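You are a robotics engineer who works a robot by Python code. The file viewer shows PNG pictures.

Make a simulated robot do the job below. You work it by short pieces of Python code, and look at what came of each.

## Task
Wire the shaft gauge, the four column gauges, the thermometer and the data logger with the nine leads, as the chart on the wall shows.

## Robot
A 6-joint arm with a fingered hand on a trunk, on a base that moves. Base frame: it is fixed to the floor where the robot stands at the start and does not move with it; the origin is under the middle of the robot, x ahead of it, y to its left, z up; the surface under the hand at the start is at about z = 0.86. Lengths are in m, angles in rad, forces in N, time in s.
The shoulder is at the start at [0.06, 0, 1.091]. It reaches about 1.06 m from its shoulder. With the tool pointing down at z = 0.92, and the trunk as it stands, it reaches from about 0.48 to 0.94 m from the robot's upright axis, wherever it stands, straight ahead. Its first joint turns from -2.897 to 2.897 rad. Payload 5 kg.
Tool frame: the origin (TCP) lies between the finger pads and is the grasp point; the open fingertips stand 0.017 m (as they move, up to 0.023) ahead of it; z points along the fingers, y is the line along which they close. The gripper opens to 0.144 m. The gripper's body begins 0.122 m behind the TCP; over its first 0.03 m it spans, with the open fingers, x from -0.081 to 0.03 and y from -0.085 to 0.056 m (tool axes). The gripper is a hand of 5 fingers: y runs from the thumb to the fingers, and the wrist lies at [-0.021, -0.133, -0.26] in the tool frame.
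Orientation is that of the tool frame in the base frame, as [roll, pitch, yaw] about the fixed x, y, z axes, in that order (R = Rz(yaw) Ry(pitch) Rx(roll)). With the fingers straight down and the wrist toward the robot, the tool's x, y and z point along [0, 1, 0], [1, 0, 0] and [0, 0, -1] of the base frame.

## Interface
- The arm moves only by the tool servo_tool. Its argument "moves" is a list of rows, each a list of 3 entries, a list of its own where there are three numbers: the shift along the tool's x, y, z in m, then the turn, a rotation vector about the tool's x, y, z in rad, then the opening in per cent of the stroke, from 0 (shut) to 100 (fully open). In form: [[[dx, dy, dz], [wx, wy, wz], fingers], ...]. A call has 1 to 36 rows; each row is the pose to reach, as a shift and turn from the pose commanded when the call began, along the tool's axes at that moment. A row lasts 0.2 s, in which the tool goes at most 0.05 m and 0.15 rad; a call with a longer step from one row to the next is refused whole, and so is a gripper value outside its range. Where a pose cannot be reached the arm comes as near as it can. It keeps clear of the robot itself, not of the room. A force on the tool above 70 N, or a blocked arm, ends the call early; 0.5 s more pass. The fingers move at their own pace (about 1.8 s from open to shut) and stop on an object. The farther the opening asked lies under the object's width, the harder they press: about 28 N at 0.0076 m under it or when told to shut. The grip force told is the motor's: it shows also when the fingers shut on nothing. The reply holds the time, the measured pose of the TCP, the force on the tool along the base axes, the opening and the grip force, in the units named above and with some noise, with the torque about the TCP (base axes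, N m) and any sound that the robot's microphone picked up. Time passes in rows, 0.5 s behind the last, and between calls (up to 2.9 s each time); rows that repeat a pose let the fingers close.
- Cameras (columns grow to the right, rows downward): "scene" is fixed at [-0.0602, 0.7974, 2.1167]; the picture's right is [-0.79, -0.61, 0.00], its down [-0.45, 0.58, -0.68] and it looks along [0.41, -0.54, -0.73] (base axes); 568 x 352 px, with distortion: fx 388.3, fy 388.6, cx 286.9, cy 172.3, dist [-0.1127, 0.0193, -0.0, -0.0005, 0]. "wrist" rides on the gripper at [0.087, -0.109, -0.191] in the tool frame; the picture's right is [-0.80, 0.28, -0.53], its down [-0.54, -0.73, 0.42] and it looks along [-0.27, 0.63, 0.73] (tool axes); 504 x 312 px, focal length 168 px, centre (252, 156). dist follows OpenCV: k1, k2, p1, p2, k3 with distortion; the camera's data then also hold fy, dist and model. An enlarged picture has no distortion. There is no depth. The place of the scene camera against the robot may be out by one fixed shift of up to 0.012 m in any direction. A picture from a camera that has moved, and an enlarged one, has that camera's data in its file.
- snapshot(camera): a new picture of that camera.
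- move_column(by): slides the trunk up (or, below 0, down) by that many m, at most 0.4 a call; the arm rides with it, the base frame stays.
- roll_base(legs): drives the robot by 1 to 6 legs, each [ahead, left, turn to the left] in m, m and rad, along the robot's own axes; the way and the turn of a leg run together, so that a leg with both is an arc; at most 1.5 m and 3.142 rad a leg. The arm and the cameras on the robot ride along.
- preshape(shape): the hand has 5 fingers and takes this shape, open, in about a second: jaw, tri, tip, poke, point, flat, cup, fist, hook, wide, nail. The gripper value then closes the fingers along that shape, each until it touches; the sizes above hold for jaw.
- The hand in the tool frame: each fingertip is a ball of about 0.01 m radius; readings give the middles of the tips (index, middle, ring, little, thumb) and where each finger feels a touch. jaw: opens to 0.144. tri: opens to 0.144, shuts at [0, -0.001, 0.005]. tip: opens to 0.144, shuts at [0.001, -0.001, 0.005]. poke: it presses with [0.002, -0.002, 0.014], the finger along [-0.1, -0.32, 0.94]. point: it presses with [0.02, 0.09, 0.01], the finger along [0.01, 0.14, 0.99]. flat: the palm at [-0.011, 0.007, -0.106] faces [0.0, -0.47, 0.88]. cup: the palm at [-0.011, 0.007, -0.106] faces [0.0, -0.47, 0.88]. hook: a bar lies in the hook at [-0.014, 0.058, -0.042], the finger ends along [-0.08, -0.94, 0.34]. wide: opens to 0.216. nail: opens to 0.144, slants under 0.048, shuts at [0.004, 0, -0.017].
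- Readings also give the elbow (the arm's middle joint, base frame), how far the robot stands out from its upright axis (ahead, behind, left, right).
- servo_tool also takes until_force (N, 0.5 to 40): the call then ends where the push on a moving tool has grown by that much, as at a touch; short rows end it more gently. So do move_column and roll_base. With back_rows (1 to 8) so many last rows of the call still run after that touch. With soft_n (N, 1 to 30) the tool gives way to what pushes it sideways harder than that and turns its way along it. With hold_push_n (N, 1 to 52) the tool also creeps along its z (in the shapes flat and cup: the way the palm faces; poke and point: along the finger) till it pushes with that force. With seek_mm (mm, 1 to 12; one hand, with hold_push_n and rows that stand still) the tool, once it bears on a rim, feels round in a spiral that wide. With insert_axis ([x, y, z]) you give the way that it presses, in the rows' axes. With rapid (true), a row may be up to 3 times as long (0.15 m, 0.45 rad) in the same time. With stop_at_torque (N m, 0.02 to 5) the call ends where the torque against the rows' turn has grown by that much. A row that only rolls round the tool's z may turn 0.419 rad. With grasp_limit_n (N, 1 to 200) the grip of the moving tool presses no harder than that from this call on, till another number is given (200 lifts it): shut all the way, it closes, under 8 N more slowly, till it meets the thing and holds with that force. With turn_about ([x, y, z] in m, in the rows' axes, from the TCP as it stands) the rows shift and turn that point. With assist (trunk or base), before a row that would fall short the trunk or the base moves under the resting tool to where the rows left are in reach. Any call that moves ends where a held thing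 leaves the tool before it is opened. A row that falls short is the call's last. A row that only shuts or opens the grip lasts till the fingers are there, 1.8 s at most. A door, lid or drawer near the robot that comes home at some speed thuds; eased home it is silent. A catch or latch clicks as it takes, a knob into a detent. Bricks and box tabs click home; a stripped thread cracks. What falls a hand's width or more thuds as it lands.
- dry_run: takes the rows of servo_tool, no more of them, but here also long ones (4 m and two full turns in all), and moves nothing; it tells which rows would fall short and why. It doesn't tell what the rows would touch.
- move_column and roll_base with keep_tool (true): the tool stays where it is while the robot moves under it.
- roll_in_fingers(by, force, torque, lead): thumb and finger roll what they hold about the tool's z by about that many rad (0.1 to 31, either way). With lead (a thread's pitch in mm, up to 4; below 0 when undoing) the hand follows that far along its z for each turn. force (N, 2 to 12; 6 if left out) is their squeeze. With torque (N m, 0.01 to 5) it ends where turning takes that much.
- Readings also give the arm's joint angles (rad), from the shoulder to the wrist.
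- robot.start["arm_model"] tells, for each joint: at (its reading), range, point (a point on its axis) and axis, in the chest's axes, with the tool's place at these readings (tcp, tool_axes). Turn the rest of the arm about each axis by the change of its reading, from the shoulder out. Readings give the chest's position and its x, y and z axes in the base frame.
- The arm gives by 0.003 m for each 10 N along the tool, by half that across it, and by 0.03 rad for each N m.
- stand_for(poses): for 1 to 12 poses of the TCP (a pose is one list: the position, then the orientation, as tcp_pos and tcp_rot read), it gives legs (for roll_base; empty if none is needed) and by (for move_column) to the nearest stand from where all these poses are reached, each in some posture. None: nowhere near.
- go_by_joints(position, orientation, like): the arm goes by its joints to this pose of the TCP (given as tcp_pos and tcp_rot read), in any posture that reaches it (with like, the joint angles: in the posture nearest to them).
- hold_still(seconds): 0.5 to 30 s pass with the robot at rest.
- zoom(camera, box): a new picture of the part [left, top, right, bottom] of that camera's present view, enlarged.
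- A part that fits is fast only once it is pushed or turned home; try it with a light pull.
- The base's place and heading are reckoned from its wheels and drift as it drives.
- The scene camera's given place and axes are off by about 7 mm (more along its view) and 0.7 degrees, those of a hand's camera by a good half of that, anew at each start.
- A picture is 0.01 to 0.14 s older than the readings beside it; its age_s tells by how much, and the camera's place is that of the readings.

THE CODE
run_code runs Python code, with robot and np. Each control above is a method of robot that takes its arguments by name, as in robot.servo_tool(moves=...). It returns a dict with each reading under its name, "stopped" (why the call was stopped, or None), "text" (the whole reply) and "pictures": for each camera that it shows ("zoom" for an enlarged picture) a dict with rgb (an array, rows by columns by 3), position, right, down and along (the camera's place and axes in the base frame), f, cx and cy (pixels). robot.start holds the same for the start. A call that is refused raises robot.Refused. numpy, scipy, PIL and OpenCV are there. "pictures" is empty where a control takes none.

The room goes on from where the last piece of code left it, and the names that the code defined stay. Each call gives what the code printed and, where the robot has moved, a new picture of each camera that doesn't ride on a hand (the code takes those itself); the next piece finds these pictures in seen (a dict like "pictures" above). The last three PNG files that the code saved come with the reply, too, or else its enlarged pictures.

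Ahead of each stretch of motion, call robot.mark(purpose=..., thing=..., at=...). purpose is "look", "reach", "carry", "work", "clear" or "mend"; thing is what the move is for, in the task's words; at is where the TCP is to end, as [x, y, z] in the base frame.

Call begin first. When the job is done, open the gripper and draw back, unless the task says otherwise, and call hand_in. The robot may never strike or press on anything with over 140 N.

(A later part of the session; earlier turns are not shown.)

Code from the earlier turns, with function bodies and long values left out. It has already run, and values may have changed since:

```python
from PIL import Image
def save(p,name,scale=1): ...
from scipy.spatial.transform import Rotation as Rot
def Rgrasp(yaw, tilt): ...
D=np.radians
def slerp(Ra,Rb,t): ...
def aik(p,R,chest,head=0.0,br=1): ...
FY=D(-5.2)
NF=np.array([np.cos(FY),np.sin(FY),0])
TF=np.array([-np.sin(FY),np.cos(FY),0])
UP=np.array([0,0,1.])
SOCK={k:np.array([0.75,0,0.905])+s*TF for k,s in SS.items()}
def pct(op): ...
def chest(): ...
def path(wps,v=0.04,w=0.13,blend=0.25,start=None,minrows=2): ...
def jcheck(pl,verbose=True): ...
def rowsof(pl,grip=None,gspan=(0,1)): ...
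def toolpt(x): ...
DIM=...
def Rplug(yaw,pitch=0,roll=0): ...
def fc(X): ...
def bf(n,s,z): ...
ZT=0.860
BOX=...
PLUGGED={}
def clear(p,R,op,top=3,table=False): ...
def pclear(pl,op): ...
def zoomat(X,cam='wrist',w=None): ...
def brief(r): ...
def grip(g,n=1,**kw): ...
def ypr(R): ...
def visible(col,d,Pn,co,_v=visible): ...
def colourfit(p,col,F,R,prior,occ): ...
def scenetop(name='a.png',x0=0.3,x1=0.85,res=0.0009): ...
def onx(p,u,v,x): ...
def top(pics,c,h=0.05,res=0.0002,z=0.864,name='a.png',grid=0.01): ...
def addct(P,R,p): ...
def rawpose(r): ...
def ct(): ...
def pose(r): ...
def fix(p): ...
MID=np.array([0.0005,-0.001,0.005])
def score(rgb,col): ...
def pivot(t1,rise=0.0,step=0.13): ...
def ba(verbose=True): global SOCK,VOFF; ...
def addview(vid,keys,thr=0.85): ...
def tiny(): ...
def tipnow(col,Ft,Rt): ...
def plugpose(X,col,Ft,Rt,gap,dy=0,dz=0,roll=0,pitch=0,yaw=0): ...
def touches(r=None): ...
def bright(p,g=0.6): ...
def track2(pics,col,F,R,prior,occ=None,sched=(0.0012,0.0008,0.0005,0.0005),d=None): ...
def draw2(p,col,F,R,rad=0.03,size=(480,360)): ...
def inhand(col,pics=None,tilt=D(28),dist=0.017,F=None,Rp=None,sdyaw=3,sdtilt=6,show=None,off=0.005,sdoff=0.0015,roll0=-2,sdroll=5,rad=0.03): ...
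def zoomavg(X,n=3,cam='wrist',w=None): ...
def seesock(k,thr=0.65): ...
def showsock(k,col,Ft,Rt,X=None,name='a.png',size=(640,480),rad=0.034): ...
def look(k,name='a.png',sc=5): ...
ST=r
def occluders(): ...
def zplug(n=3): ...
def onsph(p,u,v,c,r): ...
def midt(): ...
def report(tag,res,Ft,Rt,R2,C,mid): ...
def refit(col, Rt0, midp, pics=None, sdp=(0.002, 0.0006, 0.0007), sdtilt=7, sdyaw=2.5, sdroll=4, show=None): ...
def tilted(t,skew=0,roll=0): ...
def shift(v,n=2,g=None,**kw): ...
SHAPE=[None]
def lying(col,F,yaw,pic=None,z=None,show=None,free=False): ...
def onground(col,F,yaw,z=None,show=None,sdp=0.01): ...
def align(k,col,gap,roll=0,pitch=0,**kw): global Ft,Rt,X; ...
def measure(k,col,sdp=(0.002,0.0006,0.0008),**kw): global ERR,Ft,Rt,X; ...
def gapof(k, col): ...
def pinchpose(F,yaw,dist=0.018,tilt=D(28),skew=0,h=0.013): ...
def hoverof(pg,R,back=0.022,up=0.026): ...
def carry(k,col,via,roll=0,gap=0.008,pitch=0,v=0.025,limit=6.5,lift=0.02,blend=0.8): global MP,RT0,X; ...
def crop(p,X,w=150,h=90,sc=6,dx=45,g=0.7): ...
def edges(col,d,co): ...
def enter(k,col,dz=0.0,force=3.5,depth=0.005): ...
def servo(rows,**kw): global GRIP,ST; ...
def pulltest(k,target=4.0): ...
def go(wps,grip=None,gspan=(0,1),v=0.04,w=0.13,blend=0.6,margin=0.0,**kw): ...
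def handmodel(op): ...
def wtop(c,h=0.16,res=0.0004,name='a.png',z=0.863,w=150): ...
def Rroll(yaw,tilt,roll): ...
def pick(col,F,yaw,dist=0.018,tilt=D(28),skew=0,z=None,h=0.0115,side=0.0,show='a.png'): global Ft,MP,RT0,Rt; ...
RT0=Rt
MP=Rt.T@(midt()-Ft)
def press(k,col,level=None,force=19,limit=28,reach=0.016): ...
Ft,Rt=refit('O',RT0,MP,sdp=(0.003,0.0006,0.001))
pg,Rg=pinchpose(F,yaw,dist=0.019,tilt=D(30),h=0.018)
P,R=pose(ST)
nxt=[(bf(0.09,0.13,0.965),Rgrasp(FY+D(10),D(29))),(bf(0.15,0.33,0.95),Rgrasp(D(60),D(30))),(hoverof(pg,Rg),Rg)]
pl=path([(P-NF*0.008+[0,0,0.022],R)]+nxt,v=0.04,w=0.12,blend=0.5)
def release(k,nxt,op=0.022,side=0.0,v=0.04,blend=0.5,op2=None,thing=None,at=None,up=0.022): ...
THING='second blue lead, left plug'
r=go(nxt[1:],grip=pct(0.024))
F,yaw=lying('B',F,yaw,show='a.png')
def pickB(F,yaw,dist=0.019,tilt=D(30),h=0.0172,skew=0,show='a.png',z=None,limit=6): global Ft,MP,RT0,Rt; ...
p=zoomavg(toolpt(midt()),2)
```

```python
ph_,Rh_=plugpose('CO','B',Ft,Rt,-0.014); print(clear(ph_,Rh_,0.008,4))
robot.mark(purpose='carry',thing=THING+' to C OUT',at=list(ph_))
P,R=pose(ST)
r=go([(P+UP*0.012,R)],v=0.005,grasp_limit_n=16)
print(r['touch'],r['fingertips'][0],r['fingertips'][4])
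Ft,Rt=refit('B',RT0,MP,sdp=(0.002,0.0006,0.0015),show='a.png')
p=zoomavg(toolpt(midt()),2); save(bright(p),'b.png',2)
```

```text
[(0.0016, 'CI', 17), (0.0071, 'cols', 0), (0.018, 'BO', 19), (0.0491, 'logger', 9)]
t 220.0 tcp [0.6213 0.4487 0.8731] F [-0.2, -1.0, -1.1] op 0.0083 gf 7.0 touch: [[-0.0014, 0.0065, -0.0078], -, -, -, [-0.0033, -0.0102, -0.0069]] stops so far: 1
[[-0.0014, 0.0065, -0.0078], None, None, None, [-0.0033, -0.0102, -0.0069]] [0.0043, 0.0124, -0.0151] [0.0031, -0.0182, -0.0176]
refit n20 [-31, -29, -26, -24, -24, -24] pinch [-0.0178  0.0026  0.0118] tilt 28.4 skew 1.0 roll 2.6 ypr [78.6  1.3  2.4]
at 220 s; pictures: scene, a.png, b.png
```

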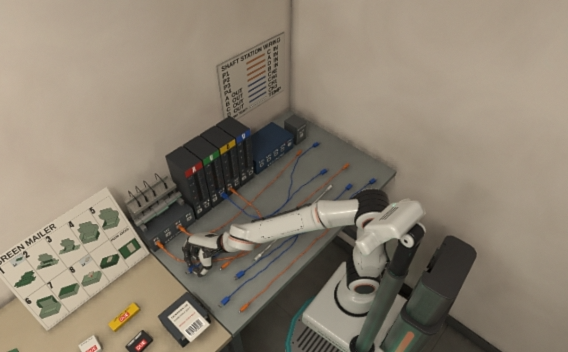

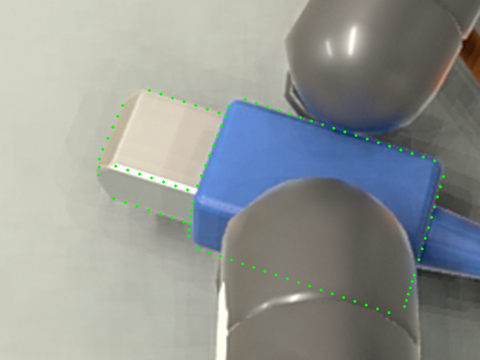

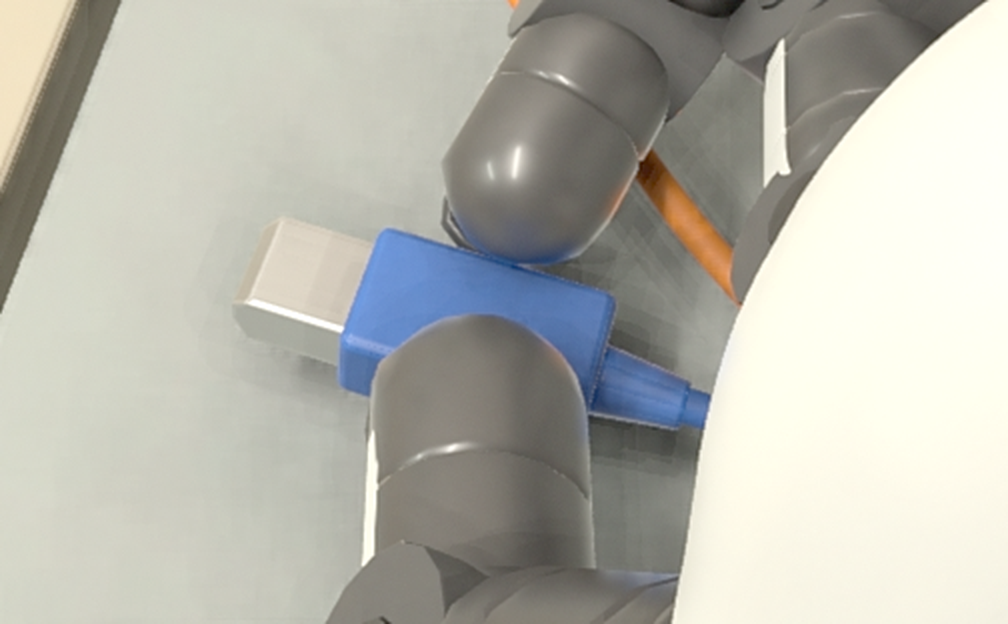

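```python
MP=Rt.T@(midt()-Ft); RT0=Rt
P,R=pose(ST)
wps=[(bf(0.235,0.425,0.91),Rgrasp(D(68),D(30))),(bf(0.29,0.34,0.945),Rgrasp(D(40),D(29))),(bf(0.28,0.21,0.96),Rgrasp(D(8),D(28)))]
pl=path(wps,v=0.025,w=0.1,blend=0.8); print(len(pl),pclear(pl,0.008),jcheck(pl))
r=go(wps,v=0.025,w=0.1,blend=0.8,grasp_limit_n=20)
Ft,Rt=refit('B',RT0,MP,sdp=(0.002,0.0006,0.0015),show='b.png')
S=scenetop('a.png')
```

```text
rows 16 ok True dq [0.07 0.06 0.   0.03 0.11 0.15 0.13] min [-1.01 -0.35  0.    2.11 -1.35  0.34  1.31] max [-0.6  -0.02  0.    2.22 -0.6   1.83  2.03]
16 ((0.087, 'P3', 9), 0) True
t 224.4 tcp [0.4934 0.2327 0.9573] F [-0.3, 1.2, 0.8] op 0.0069 gf 8.8 touch: [[-0.0006, 0.0063, -0.0067], -, -, -, [-0.0014, -0.0105, -0.0062]] stops so far: 1
refit n20 [-33, -32, -31, -30, -30, -20] pinch [-0.0184  0.0028  0.0138] tilt 26.0 skew 6.7 roll 0.3 ypr [1.5 2.  1. ]
at 224 s; pictures: scene, b.png, a.png
```

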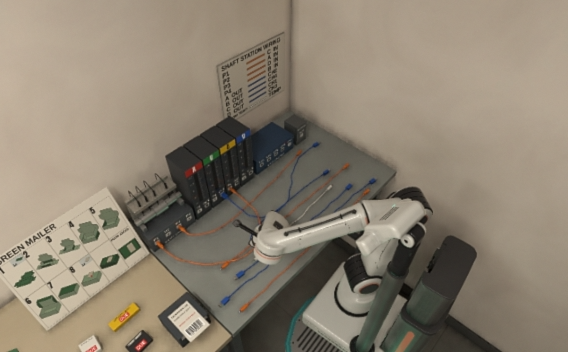

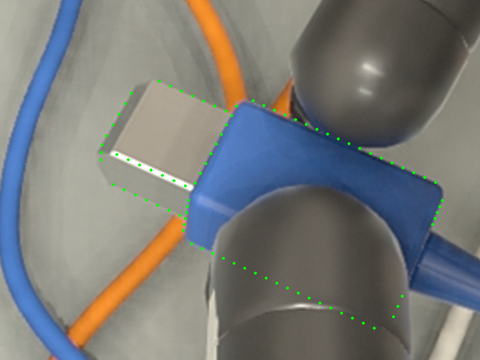

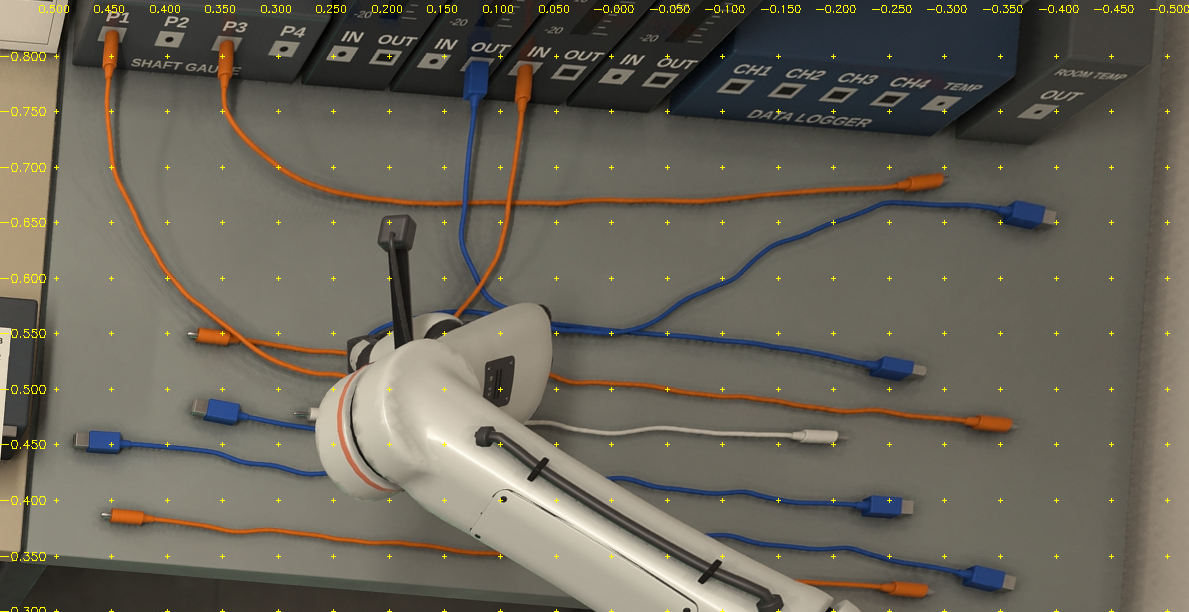

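```python
p=robot.snapshot(camera='wrist')['pictures']['wrist']; save(bright(p,0.8),'a.png',2)
p=zoomat(np.array([0.50,0.23,0.88]),w=200); save(bright(p,0.8),'b.png',2)
p=zoomavg(np.array([0.48,0.22,0.90]),2,'scene'); save(p,'c.png',2)
```

```text
at 224 s; pictures: a.png, b.png, c.png
```

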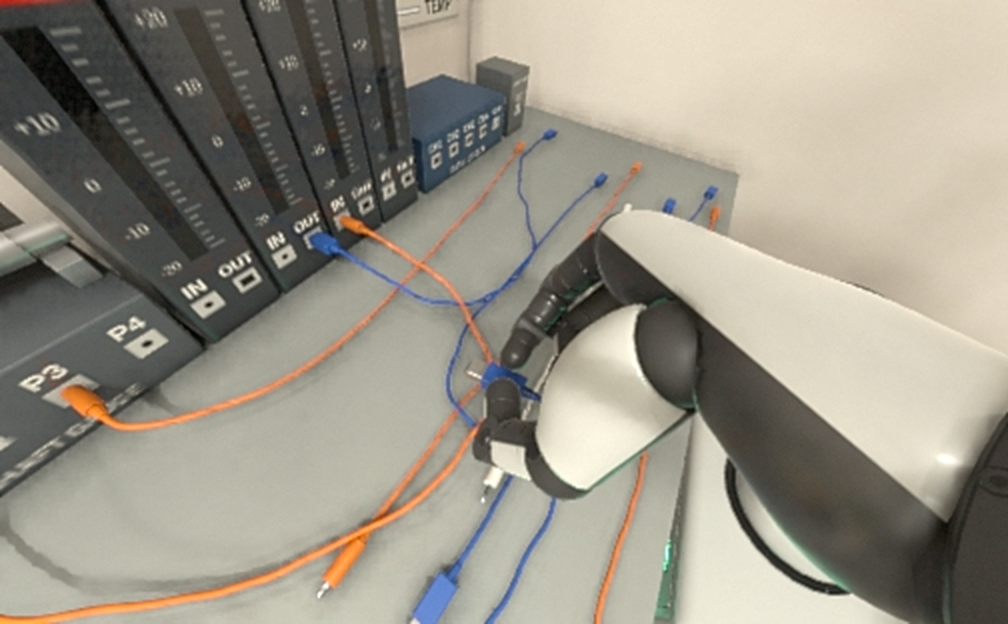

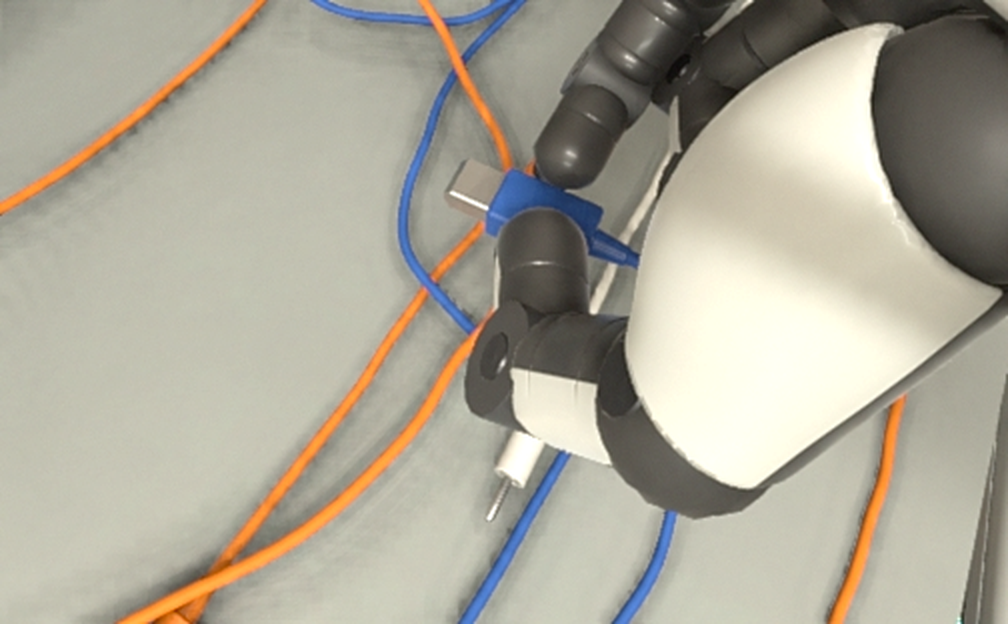

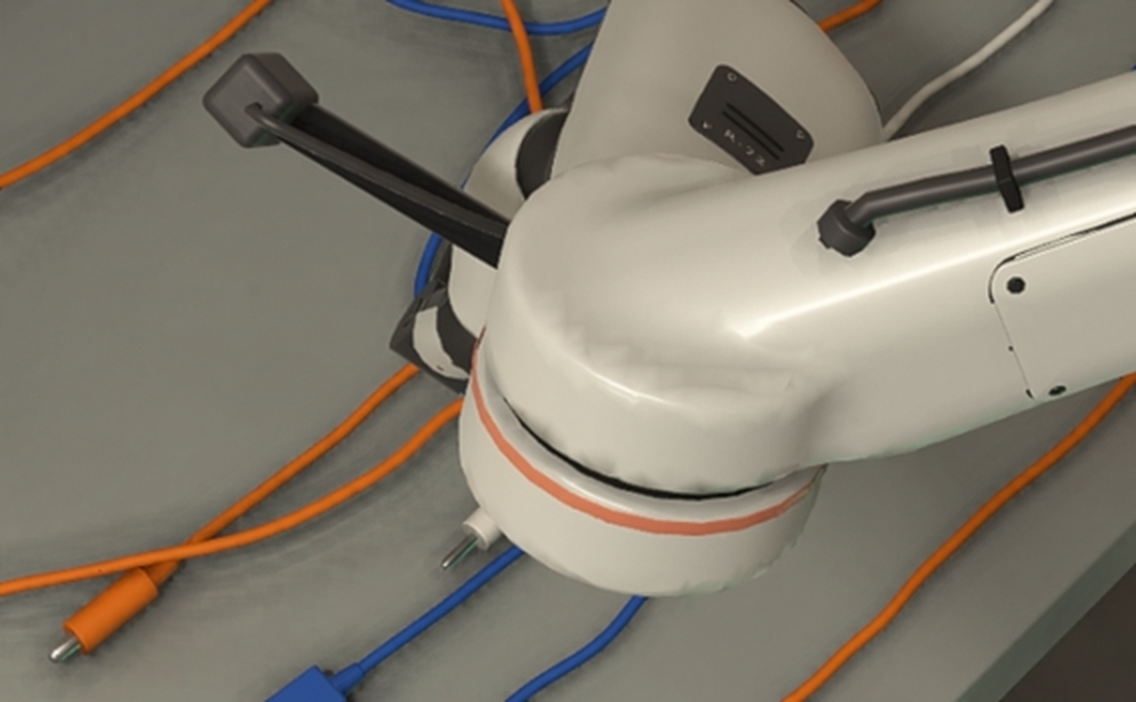

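```python
MP=Rt.T@(midt()-Ft); RT0=Rt
pt,Rtg=plugpose('CO','B',Ft,Rt,0.010)
ph_,_=plugpose('CO','B',Ft,Rt,-0.014); print(clear(ph_,Rtg,0.007,4))
P,R=pose(ST)
wps=[(bf(0.20,0.13,0.945),slerp(R,Rtg,0.6)),(bf(0.11,0.07,0.92),Rtg),(pt-NF*0.02+UP*0.003,Rtg),(pt,Rtg)]
pl=path(wps,v=0.02,w=0.1,blend=0.8); print(len(pl),pclear(pl,0.007),jcheck(pl))
r=go(wps,v=0.02,w=0.1,blend=0.8); X=SOCK['CO']
measure('CO','B',sdp=(0.002,0.0006,0.0015),sdyaw=5)
showsock('CO','B',Ft,Rt,X)
p=robot.snapshot(camera='wrist')['pictures']['wrist']; save(bright(p,0.8),'b.png',2)
```

```text
[(0.004, 'cols', 4), (0.0044, 'CI', 17), (0.0207, 'BO', 19), (0.0462, 'logger', 9)]
rows 17 ok True dq [0.06 0.05 0.   0.05 0.01 0.05 0.01] min [-0.87 -0.36  0.    1.87 -1.34  1.24  1.96] max [-0.21  0.1   0.    2.18 -1.2   1.81  2.03]
17 ((0.012, 'CI', 16), 16) True
t 228.9 tcp [0.7203 0.0664 0.9058] F [0.3, 0.0, 0.3] op 0.0066 gf 8.7 touch: [[-0.0016, 0.0054, -0.0068], -, -, -, [-0.0017, -0.0103, -0.0054]] stops so far: 1
refit n18 [-33, -31, -30, -30, -30, -10] pinch [-0.0185  0.0031  0.0139] tilt 27.0 skew 2.5 roll 2.0 ypr [-0.5 -1.   1.7]
socket CO seen 0.87 off (n,s) [-1.1 -1.4]
tip-sock [11.5  3.5  2.1]
at 229 s; pictures: scene, a.png, b.png
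```

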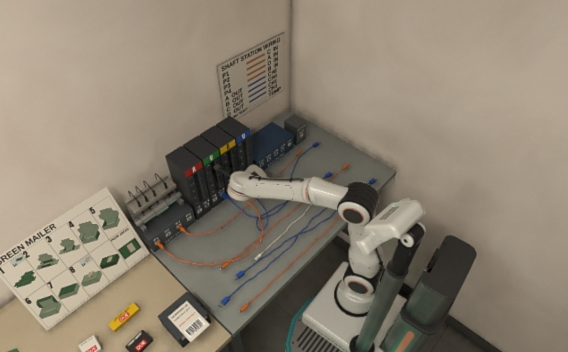

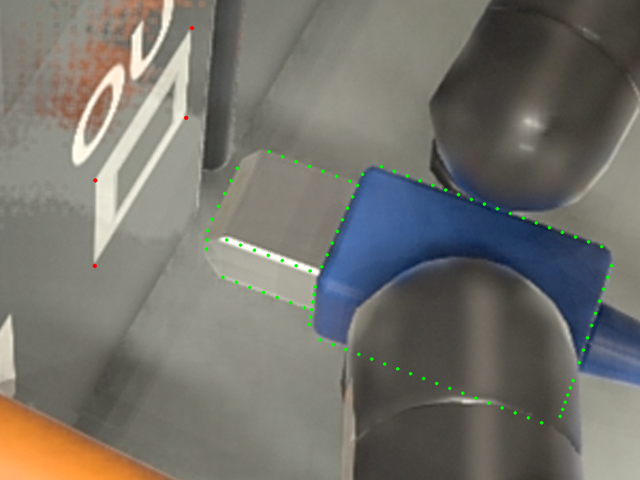

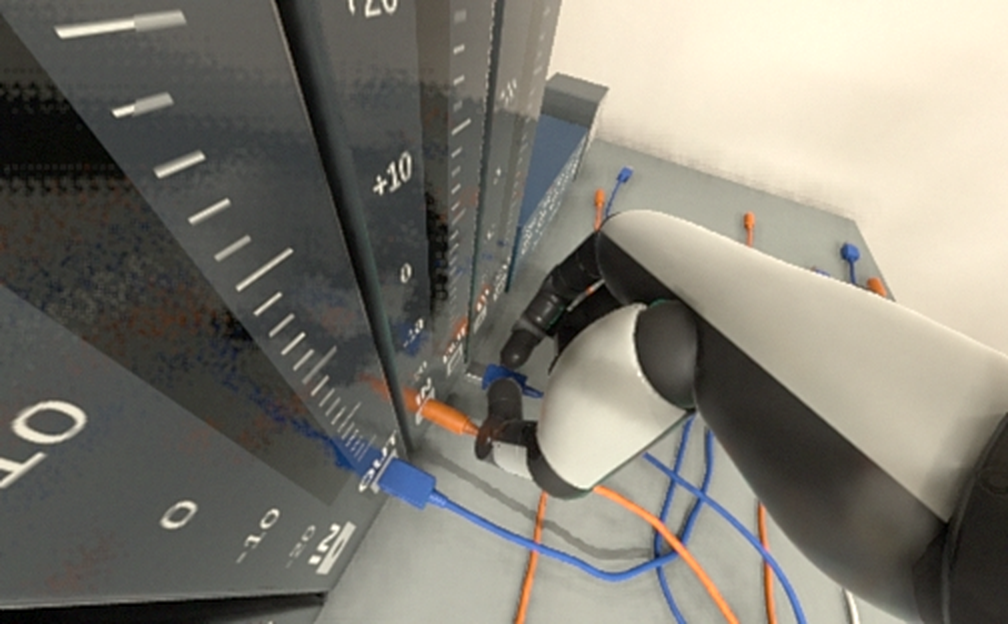

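```python
MP=Rt.T@(midt()-Ft); RT0=Rt
align('CO','B',0.004)
print(clear(pose(ST)[0]+NF*0.017,pose(ST)[1],0.007,4))
if np.abs(ERR[1:]).max()<0.0018:
    enter('CO','B',depth=0.008,force=4); measure('CO','B')
showsock('CO','B',Ft,Rt,X)
```

```text
t 230.0 tcp [0.7274 0.0638 0.9024] F [0.1, 0.2, -0.7] op 0.0066 gf 9.0 touch: [[-0.0021, 0.0064, -0.0068], -, -, -, [-0.002, -0.0106, -0.0059]] stops so far: 1
refit n19 [-33, -33, -32, -32, -32, -32] pinch [-0.0184  0.0033  0.014 ] tilt 26.8 skew 2.3 roll 2.4 ypr [-4.6  0.2  0.1]
socket CO seen 0.79 off (n,s) [-1.2 -1.1]
tip-sock [ 4.3 -0.7 -0.8]
[(0.0027, 'CI', 17), (0.0065, 'cols', 4), (0.0189, 'BO', 19), (0.0484, 'logger', 9)]
t 232.6 tcp [0.7357 0.0641 0.9039] F [-2.1, -1.6, 0.5] op 0.0064 gf 18.6 touch: [[-0.001, 0.0068, -0.0066], -, -, -, [-0.0023, -0.0088, -0.0071]] stops so far: 1 stopped in row 10: the force on the tool changed by as much as was asked; the commanded pose now lies on the row's line, as far along as the tool got
depth by hand 0.0039
refit n21 [-33, -33, -33, -33, -33, 0] pinch [-0.0179  0.0033  0.0145] tilt 28.6 skew 2.3 roll 2.9 ypr [-4.5 -1.6  0.4]
socket not seen 0.39655598998069763
tip-sock [-3.5 -0.3 -0.6]
at 233 s; pictures: scene, a.png
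```

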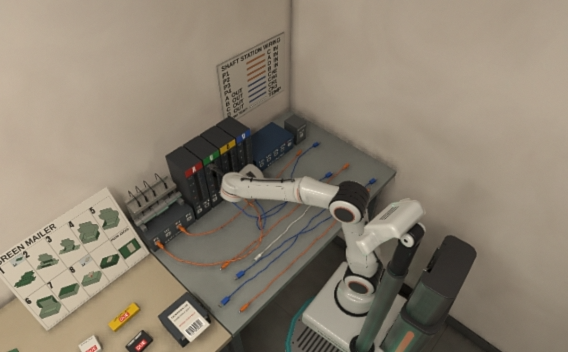

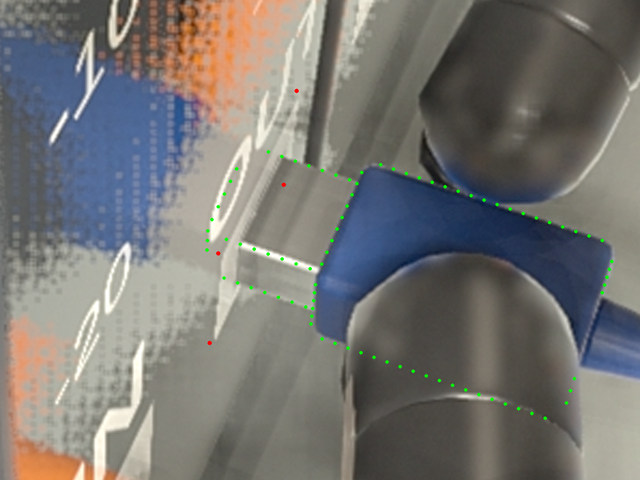

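```python
r=shift(-UP*0.001+NF*0.002-TF*0.0003,3,grasp_limit_n=28)
Ft,Rt=refit('B',RT0,MP,sdp=(0.002,0.0006,0.0015))
ok=press('CO','B',None,force=19,reach=0.017)
print('snap',ok)
Ft,Rt=refit('B',RT0,MP,sdp=(0.004,0.0006,0.0015)); tip,_=tipnow('B',Ft,Rt); print(fc(tip)-fc(X)); showsock('CO','B',Ft,Rt,X)
```

```text
t 233.6 tcp [0.7377 0.0633 0.9022] F [0.4, 1.4, 1.1] op 0.0068 gf 25.8 touch: [[-0.0022, 0.007, -0.0071], -, -, -, [-0.0038, -0.0086, -0.0075]] stops so far: 1
refit n22 [-38, -37, -37, -37, -36, -12] pinch [-0.018   0.0025  0.0158] tilt 28.3 skew 3.5 roll 2.7 ypr [-5.7 -1.2  0.3]
t 236.2 tcp [0.7506 0.0612 0.9023] F [-12.4, 0.4, 1.1] op 0.0059 gf 28.4 touch: [[0.0035, 0.0071, -0.0069], -, -, -, [-0.0025, -0.0094, -0.0062]] stops so far: 1
torque [0.07, -0.16, -0.06] adv 0.0131
snap False
refit n15 [-19, -17, -14, -12, -10, -8] pinch [-0.0174  0.0031  0.0146] tilt 32.0 skew 4.6 roll 3.6 ypr [-7.3 -5.   1. ]
[-0.0162 -0.0032 -0.0042]
at 236 s; pictures: scene, a.png
```

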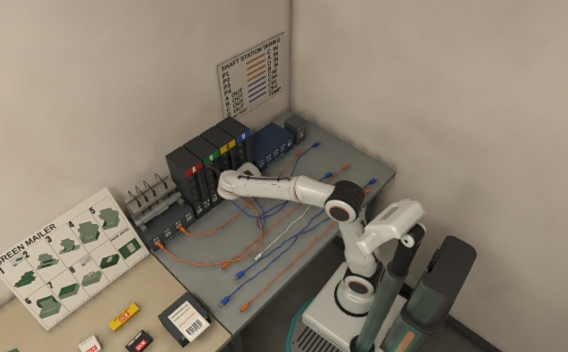

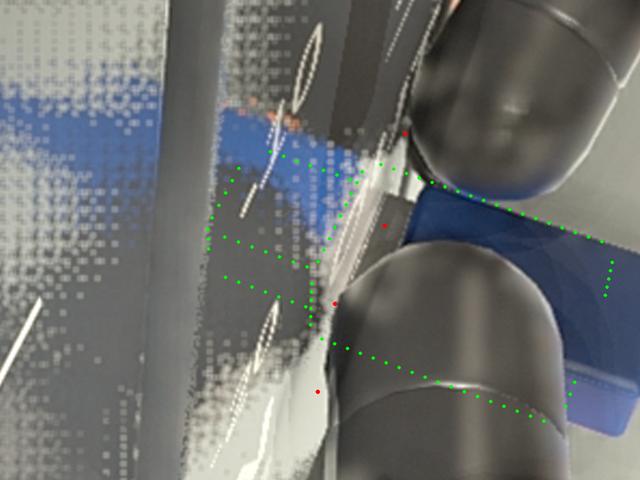

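```python
r=shift(-NF*0.0045,3)
MP2=np.array([-0.010,0.003,0.015])
Ft,Rt=refit('B',RT0,MP2,sdp=(0.004,0.0008,0.0015),sdtilt=3,sdyaw=2); tip,_=tipnow('B',Ft,Rt); print(fc(tip)-fc(X)); showsock('CO','B',Ft,Rt,X)
p=zoomavg(X-NF*0.02,2,'scene'); save(p,'b.png',2)
print(fc(toolpt(ST['fingertips'][0])),fc(toolpt(ST['fingertips'][4])),fc(X))
```

```text
t 236.9 tcp [0.7508 0.0614 0.9019] F [-2.4, -0.7, -0.7] op 0.0058 gf 28.5 touch: [[0.0006, 0.0069, -0.0071], -, -, -, [-0.002, -0.0081, -0.0064]] stops so far: 1
refit n17 [-24, -23, -17, -17, -17, -17] pinch [-0.0092  0.0028  0.0171] tilt 26.2 skew 1.6 roll -2.8 ypr [-3.8  0.8 -5.1]
[-0.01   -0.0028 -0.0039]
[0.0098 0.0476 0.9185] [0.0128 0.0786 0.9176] [-0.0012  0.062   0.9055]
at 237 s; pictures: scene, a.png, b.png
```

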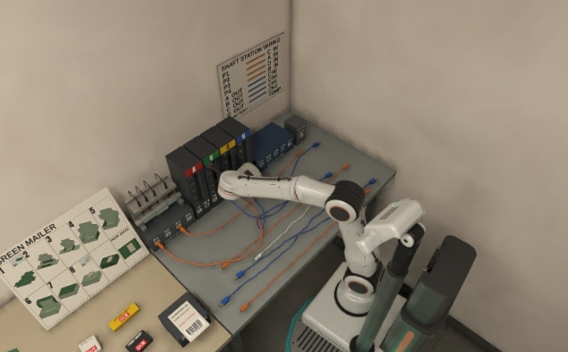

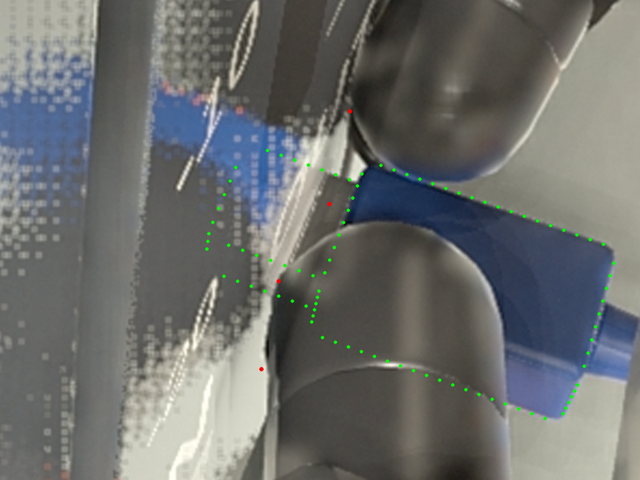

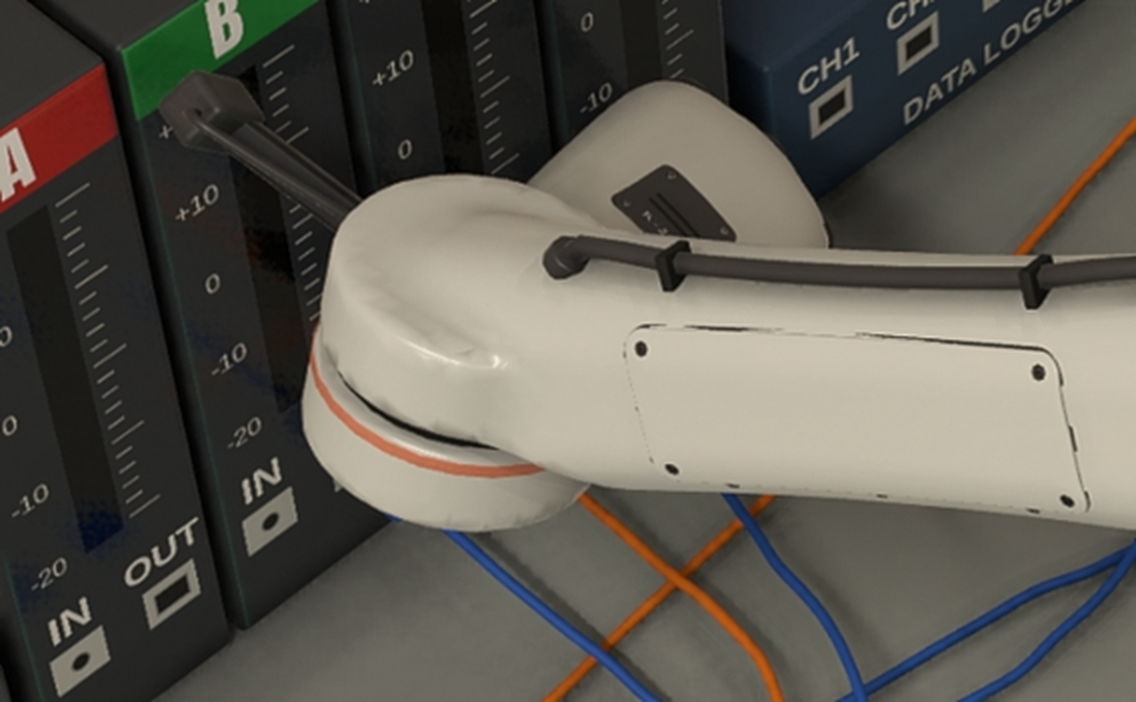

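```python
def clear(p,R,op,top=3,table=False,skip=()):
    S=handmodel(op); C=fc(p+S[:,:3]@R.T); out=[]
    def boxd(a,b): return np.linalg.norm(np.maximum(np.maximum(np.array(a)-C,C-np.array(b)),0),axis=1)
    def cyl(c,n0,n1,r):
        dr=np.maximum(np.hypot(C[:,1]-c[1],C[:,2]-c[2])-r,0); dn=np.maximum(np.maximum(n0-C[:,0],C[:,0]-n1),0); return np.hypot(dr,dn)
    ds={k:boxd(a,b) for k,(a,b) in BOX.items()}
    for k,col in PLUGGED.items():
        if k in skip: continue
        c=fc(SOCK[k])+[0,-0.001,0]
        d=boxd([0,c[1]-0.008,c[2]-0.006],[0.028,c[1]+0.008,c[2]+0.006]) if col=='B' else cyl(c,0,0.028,DIM[col]['r'])
        ds[k]=np.minimum(np.minimum(d,cyl(c,0.028,0.037,0.0036)),cyl(c,0.037,0.055,0.002))
    for k,d in ds.items():
        d=d-S[:,3]; i=np.argmin(d); out.append((round(float(d[i]),4),k,int(i)))
    if table: d=C[:,2]-S[:,3]-ZT; i=np.argmin(d); out.append((round(float(d[i]),4),'table',int(i)))
    return sorted(out)[:top]
def tailpose(gap,h=0.0085,R=None,back=0.0115,ds=0.0):
    R=pose(ST)[1] if R is None else R
    return X-NF*(gap+0.028+back)+UP*h+TF*ds-R@np.array([0.0035,-0.0015,-0.0163]),R
P,R=pose(ST)
pt,_=tailpose(0.004)
print(fc(P),fc(pt),clear(P,R,0.015),clear(pt,R,0.015),clear(pt,R,0.0),clear(pt+NF*0.007,R,0.0))
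robot.mark(purpose='work',thing='push '+THING+' home in CO by its rear shoulder',at=list(pt+NF*0.007))
pl=[(P-NF*0.0005,R,0),(P-NF*0.001,R,0),(P-NF*0.002,R,0)]+path([(pt+UP*0.004+NF*0.008,R),(pt,R)],start=(P-NF*0.002,R),v=0.009,blend=0.4)
rows=rowsof(pl)
for row in rows: row[2]=pct(0.014)
r=servo(rows)
p=zoomavg(X-NF*0.02,2); save(bright(p),'a.png',2)
```

```text
[0.0069 0.061  0.9019] [0.038  0.06   0.8979] [(-0.0003, 'cols', 4), (0.0011, 'CI', 17), (0.0147, 'BO', 19)] [(0.0014, 'CI', 17), (0.021, 'BO', 19), (0.0308, 'cols', 4)] [(0.0038, 'CI', 18), (0.0267, 'BO', 19), (0.0312, 'cols', 4)] [(0.0034, 'CI', 18), (0.0232, 'BO', 19), (0.0242, 'cols', 4)]
t 240.3 tcp [0.7192 0.064  0.8985] F [0.4, 0.2, 0.3] op 0.0142 gf 0.0 stops so far: 1
at 240 s; pictures: scene, a.png
```

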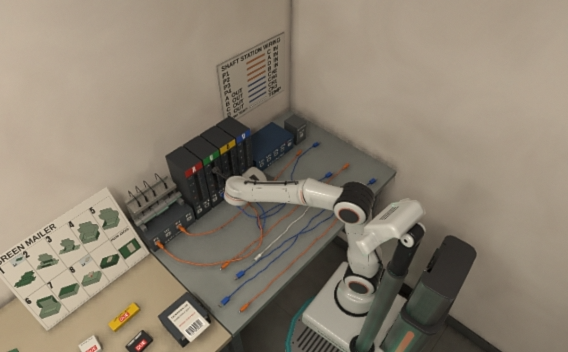

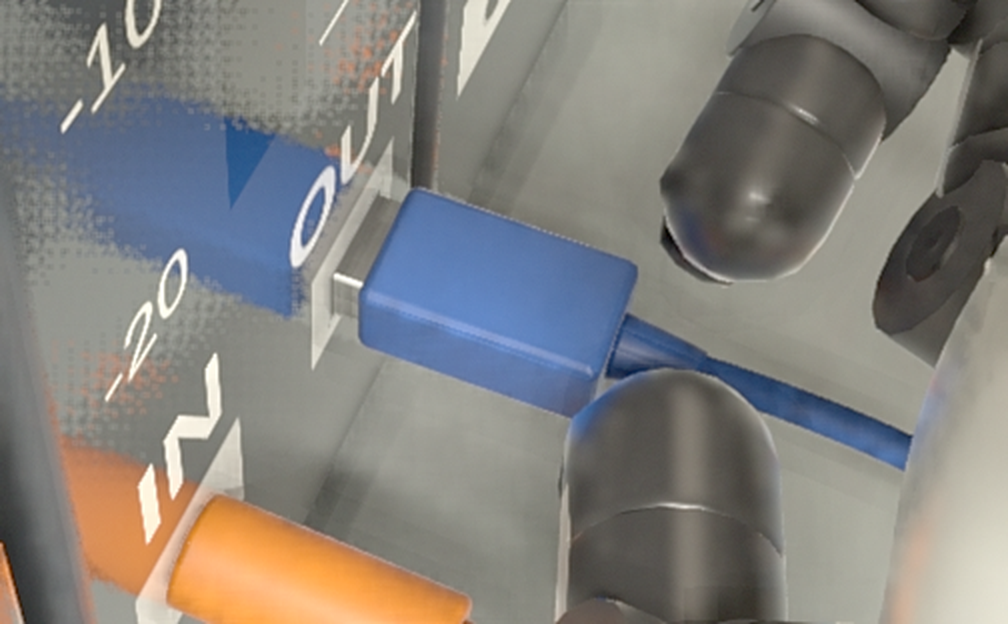

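```python
def insock(k,col,gap=0.004,show=None,n=2):
    # pose of a plug that sits (partly) in socket k, from the wrist camera
    X0=SOCK[k]; p=zoomavg(X0-NF*0.018,n); F0=X0-NF*gap-TF*0.001; R0=Rplug(FY)
    def pr(F,R):
        c=fc(F+R[:,0]*0.003)-fc(X0); e=Rot.from_matrix(R0.T@R).as_rotvec()
        return np.r_[(c[1]+0.001)/0.002,c[2]/0.0005,e[0]/D(2 if col=='B' else 0.3),e[1]/D(5),e[2]/D(4)]
    occ=occluders(); res=[]
    for g in (-0.003,0,0.003):
        res.append(track2([p],col,F0-NF*g,R0,pr,occ,sched=(0.002,0.0012,0.0008,0.0005)))
    F,R,sc,nn,C=sorted(res,key=lambda r:r[2])[0]
    print('in socket: front nsz-sock',((fc(F)-fc(X0))*1000).round(1),'ypr',ypr(R),round(sc),nn,'| finger mid in plug',(R.T@(toolpt(midt())-F)).round(4))
    if show: Image.fromarray(draw2(p,col,F,R,rad=0.035)).save(show)
    return F,R
Fs,Rs=insock('CO','B',show='b.png')
r=grip(0,1,grasp_limit_n=10); print(r['fingertips'][0],r['fingertips'][4])
P,R=pose(ST)
r=go([(P+NF*0.02,R)],v=0.0025,until_force=24,margin=-0.03); print(r['torque'],(pose(ST)[0]-P)@NF)
Fs,Rs=insock('CO','B',gap=0.001,show='a.png')
```

```text
in socket: front nsz-sock [ 2.5 -2.7 -0.9] ypr [-1.8  3.3 -1.4] -38 25 | finger mid in plug [-0.0395  0.0029  0.0116]
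t 241.6 tcp [0.7193 0.0638 0.8984] F [0.5, -0.4, -0.3] op 0.0047 gf 9.7 mean force: [0.17, 0.14, 0.03] touch: [[0.0092, 0.0067, -0.0049], -, -, -, [0.0103, -0.0094, -0.0049]] stops so far: 1
[0.0037, 0.012, -0.0151] [0.0032, -0.0158, -0.0173]
t 244.2 tcp [0.7331 0.063  0.9003] F [-17.4, 1.4, 4.9] op 0.0065 gf 10.3 touch: [[0.0002, 0.0056, -0.0084], -, -, -, [0.0005, -0.0105, -0.0088]] heard: snap stops so far: 1
[-0.03, -0.09, 0.08] 0.013852356221119157
in socket: front nsz-sock [-1.3 -1.8 -0.9] ypr [-3.1  4.8 -4. ] -18 18 | finger mid in plug [-0.0313  0.0024  0.0139]
at 244 s; pictures: scene, b.png, a.png
```

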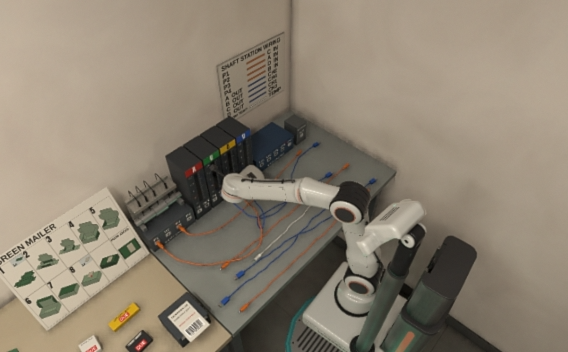

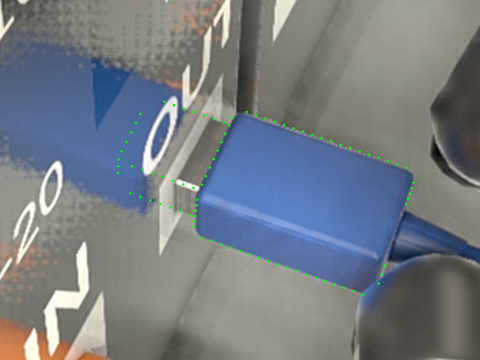

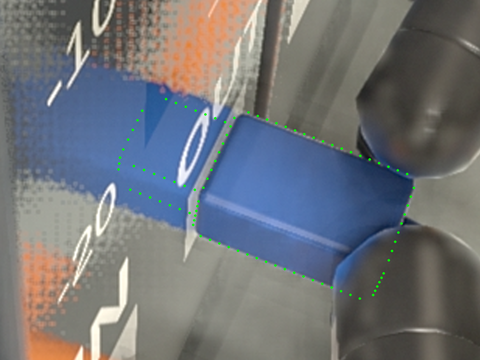

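```python
def pulltest(k,target=4.0,**kw):
    f=-np.array(ST['force'])@NF; P0=pose(ST)[0]
    r=shift(-NF*((f+target)*0.00043+0.0018),4,**kw); f2=np.array(ST['force'])@NF
    if f2<2.3 and (P0-pose(ST)[0])@NF<0.005: r=shift(-NF*0.002,2); f2=np.array(ST['force'])@NF
    print('pull %.1f N, tool back %.4f'%(f2,(P0-pose(ST)[0])@NF)); return f2
pulltest('CO',grasp_limit_n=24)
Fs,Rs=insock('CO','B',gap=0.0,show='b.png')
S=scenetop('a.png')
```

```text
t 245.2 tcp [0.7297 0.0632 0.8995] F [1.8, -0.5, 2.1] op 0.0047 gf 23.9 touch: [[0.0017, 0.0061, -0.0074], -, -, -, [0.0035, -0.0111, -0.0061]] stops so far: 1
t 246.1 tcp [0.7273 0.0631 0.8989] F [5.1, -0.2, 1.7] op 0.0043 gf 24.1 touch: [[0.0046, 0.0056, -0.0068], -, -, -, [0.0041, -0.0107, -0.0049]] stops so far: 1
pull 5.1 N, tool back 0.0057
in socket: front nsz-sock [-0.6 -2.4 -1.1] ypr [-3.8  8.3 -3.3] -28 19 | finger mid in plug [-0.0334  0.0021  0.0149]
at 246 s; pictures: scene, b.png, a.png
```

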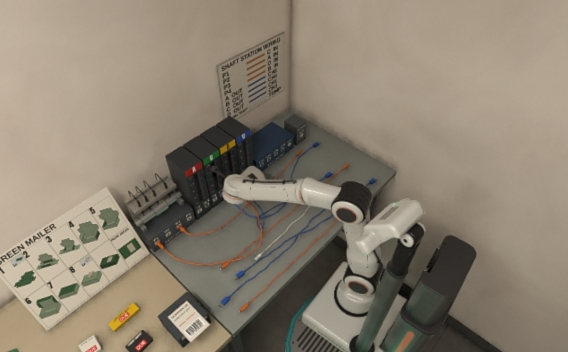

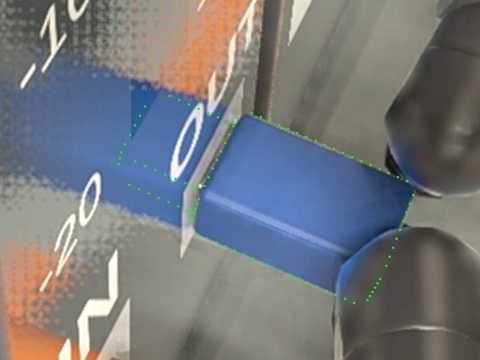

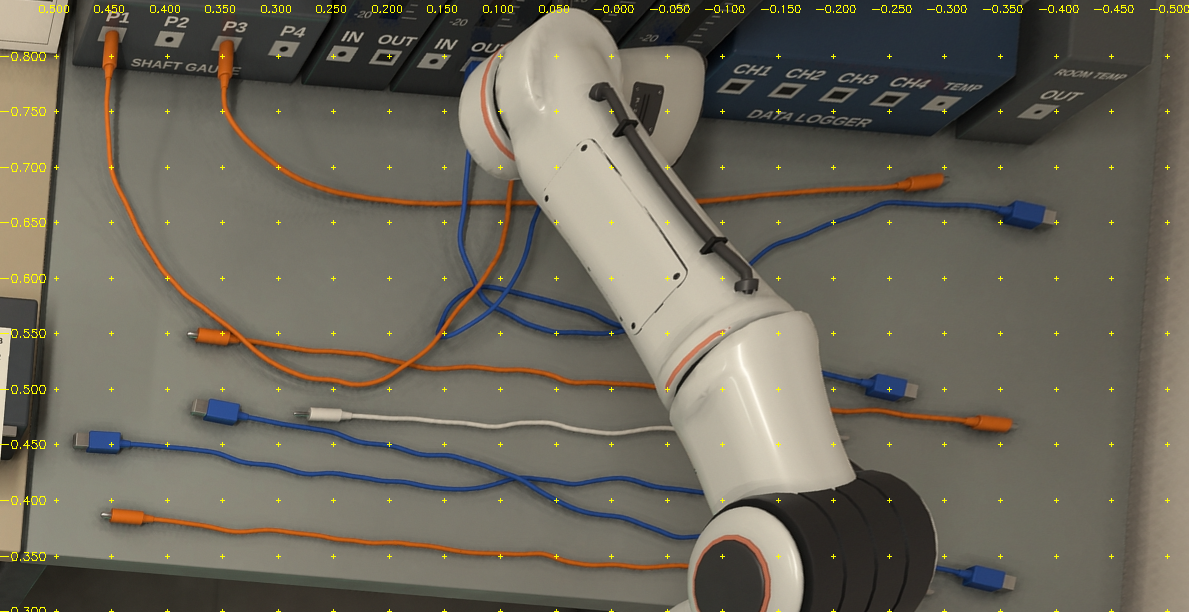

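```python
PLUGGED['CO']='B'
Fo,yo=lying('O',np.array([0.688,-0.298,0.866]),D(-85),pic=zoomavg(np.array([0.686,-0.285,0.866]),2,'scene'))
Fb,yb=lying('B',np.array([0.655,-0.388,0.866]),D(-100),pic=zoomavg(np.array([0.657,-0.375,0.866]),2,'scene'))
SHAPE[0]='tip'
def twotip(th,ix,tilt=D(20),h=0.0112,op=None):
    # pose that puts thumb ball at xy th and index ball at xy ix
    th=np.array(th);ix=np.array(ix); d=ix-th; yaw=np.arctan2(d[1],d[0])+np.pi/2; R=Rgrasp(yaw,tilt)
    return np.r_[(th+ix)/2,ZT+h]-R@MID,R
for th,ix in (((0.707,-0.268),(0.679,-0.346)),((0.655,-0.275),(0.585,-0.32))):
    p_,R_=twotip(th,ix); print(p_,np.degrees(np.arctan2(R_[1,0],R_[0,0])),clear(p_,R_,0.06,4,True),aik(p_,R_,chest()))
SHAPE[0]=None
for c,y in (((0.639,-0.30),-85),((0.575,-0.375),-95),((0.575,-0.375),-80)):
    p_,R_=pinchpose(np.r_[c,0.866],D(y),tilt=D(31)); print(clear(p_,R_,0.021,3),aik(p_,R_,chest()))
tiny()
```

```text
lying [ 0.6875 -0.293   0.866 ] yaw -82.7 nsz [ 0.0407 -0.2974  0.866 ] med 0.00013
 fit [ 0.6876 -0.293   0.866 ] [-82.7  -0.    0. ] nsz [ 0.0406 -0.2973  0.866 ] n 20 -7
lying [ 0.6527 -0.3824  0.866 ] yaw -103.2 nsz [ 0.0679 -0.3894  0.866 ] med 0.00044
 fit [ 0.6536 -0.3834  0.866 ] [-101.1   -0.1   -0. ] nsz [ 0.067  -0.3903  0.866 ] n 26 -7
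[ 0.6906 -0.3072  0.8757] -19.74683660542608 [(0.0007, 'table', 0), (0.0132, 'logger', 15), (0.0336, 'thermo', 0), (0.0918, 'cols', 63)] [ 0.448   0.3633  0.      1.5635 -1.0767  1.1238  1.6565]
[ 0.618  -0.2962  0.8757] -57.264773727892454 [(0.0007, 'table', 0), (0.0564, 'logger', 25), (0.0569, 'cols', 63), (0.0695, 'thermo', 16)] [ 0.401   0.4472  0.      1.4427 -1.2497  1.7348  1.9207]
[(0.0203, 'logger', 60), (0.0207, 'cols', 63), (0.0411, 'thermo', 19)] [ 0.341   0.7141  0.      1.1351 -1.4468  2.1722  2.1767]
[(0.0402, 'thermo', 61), (0.041, 'logger', 61), (0.1088, 'wall', 0)] [ 0.4962  0.7405  0.      1.0914 -1.4659  2.2127  2.1554]
[(0.0629, 'logger', 62), (0.0766, 'thermo', 61), (0.0979, 'wall', 4)] [ 0.4841  0.5659  0.      1.3727 -1.3583  1.8593  2.2418]
at 246 s; pictures: t.png
```

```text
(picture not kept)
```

```python
p0,R0=twotip((0.709,-0.268),(0.681,-0.346))
r=release('CO',[(bf(0.07,0.02,0.95),Rgrasp(FY,D(27)))],op=0.014,up=0.025)
THING='first orange lead, right plug'
robot.mark(purpose='reach',thing=THING+' (to draw it off the logger)',at=list(p0))
r=go([(bf(0.07,-0.18,0.945),slerp(pose(ST)[1],R0,0.7)),(p0+UP*0.03-NF*0.004,R0)],grip=pct(0.062),gspan=(0,0.7))
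print(r['fingertips'],r['opening'])
Fo,yo=lying('O',Fo,yo,show='b.png')
wtop([0.66,-0.31],h=0.09,res=0.0003,name='a.png',w=120)
```

```text
t 248.2 tcp [0.6831 0.026  0.9494] F [-0.1, -0.4, 0.6] op 0.0145 gf 0.1 stops so far: 1
t 251.6 tcp [ 0.6885 -0.3067  0.9054] F [0.6, -0.3, 0.0] op 0.0635 gf 0.1 stops so far: 1
[[0.0, 0.0421, -0.0014], [-0.0119, -0.0045, -0.0674], [-0.0355, -0.0099, -0.0785], [-0.0529, -0.0124, -0.0874], [-0.0005, -0.0429, -0.0026]] 0.0635
lying [ 0.6887 -0.2949  0.866 ] yaw -83.2 nsz [ 0.0394 -0.2992  0.866 ] med 0.00010
 fit [ 0.6886 -0.295   0.866 ] [-82.8   0.   -0. ] nsz [ 0.0395 -0.2993  0.866 ] n 14 -23
at 252 s; pictures: scene, b.png, a.png
```

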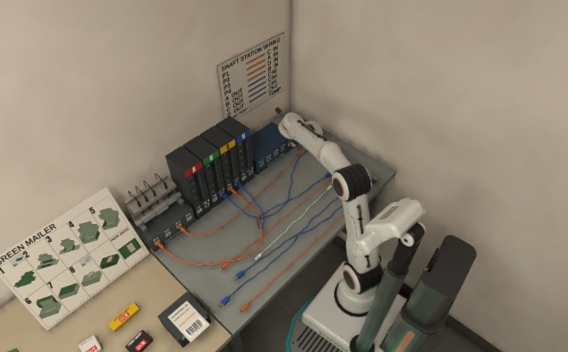

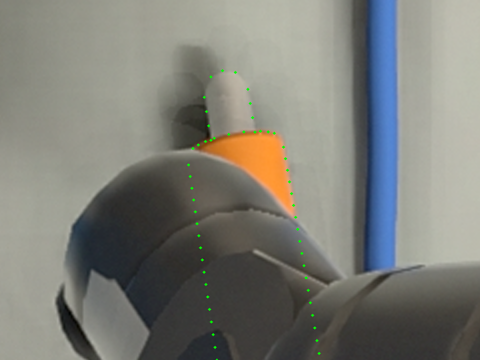

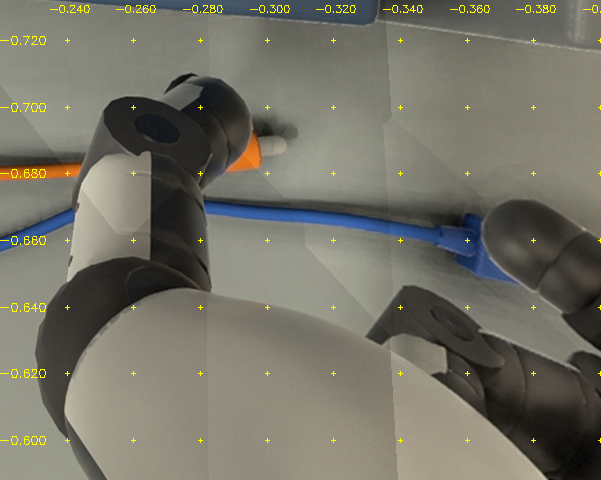

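```python
SHAPE[0]='tip'
def twotip(th,ix,tilt=D(20),h=0.0112):
    th=np.array(th);ix=np.array(ix); d=ix-th; yaw=np.arctan2(d[1],d[0])+np.pi/2; R=Rgrasp(yaw,tilt)
    return np.r_[(th+ix)/2,ZT+h]-R@midt(),R
p0,R0=twotip((0.707,-0.266),(0.680,-0.347))
r=go([(p0+UP*0.005,R0)],v=0.012,margin=-0.01)
r=go([(p0-UP*0.003,R0)],v=0.003,until_force=2.5,margin=-0.01)
hz=toolpt(midt())[2]-ZT; print('ball h',hz)
hz=min(hz,0.0125)+0.001
robot.mark(purpose='work',thing='draw '+THING+' and the blue cable off the logger',at=list(twotip((0.655,-0.272),(0.586,-0.321),h=hz)[0]))
wps=[twotip((0.699,-0.267),(0.664,-0.344),h=hz),twotip((0.680,-0.269),(0.627,-0.335),h=hz),twotip((0.655,-0.272),(0.586,-0.321),h=hz)]
r=go(wps,v=0.012,w=0.08,blend=0.5,margin=-0.01)
SHAPE[0]=None
wtop([0.62,-0.30],h=0.11,res=0.0003,name='a.png',w=130)
```

```text
t 253.2 tcp [ 0.6946 -0.3071  0.8749] F [-0.3, 0.2, 0.2] op 0.0635 gf 0.1 stops so far: 1
t 254.6 tcp [ 0.694  -0.3082  0.8713] F [-0.3, -0.5, 0.6] op 0.0635 gf 0.1 touch: [-, -, -, -, [-0.005, -0.045, 0.0117]] stops so far: 1 stopped in row 4: the force on the tool changed by as much as was asked; the commanded pose now lies on the row's line, as far along as the tool got
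ball h 0.01307420003374371
t 256.8 tcp [ 0.6209 -0.2974  0.8723] F [-0.1, 0.0, 0.2] op 0.0636 gf 0.0 stops so far: 1
at 257 s; pictures: scene, a.png
```

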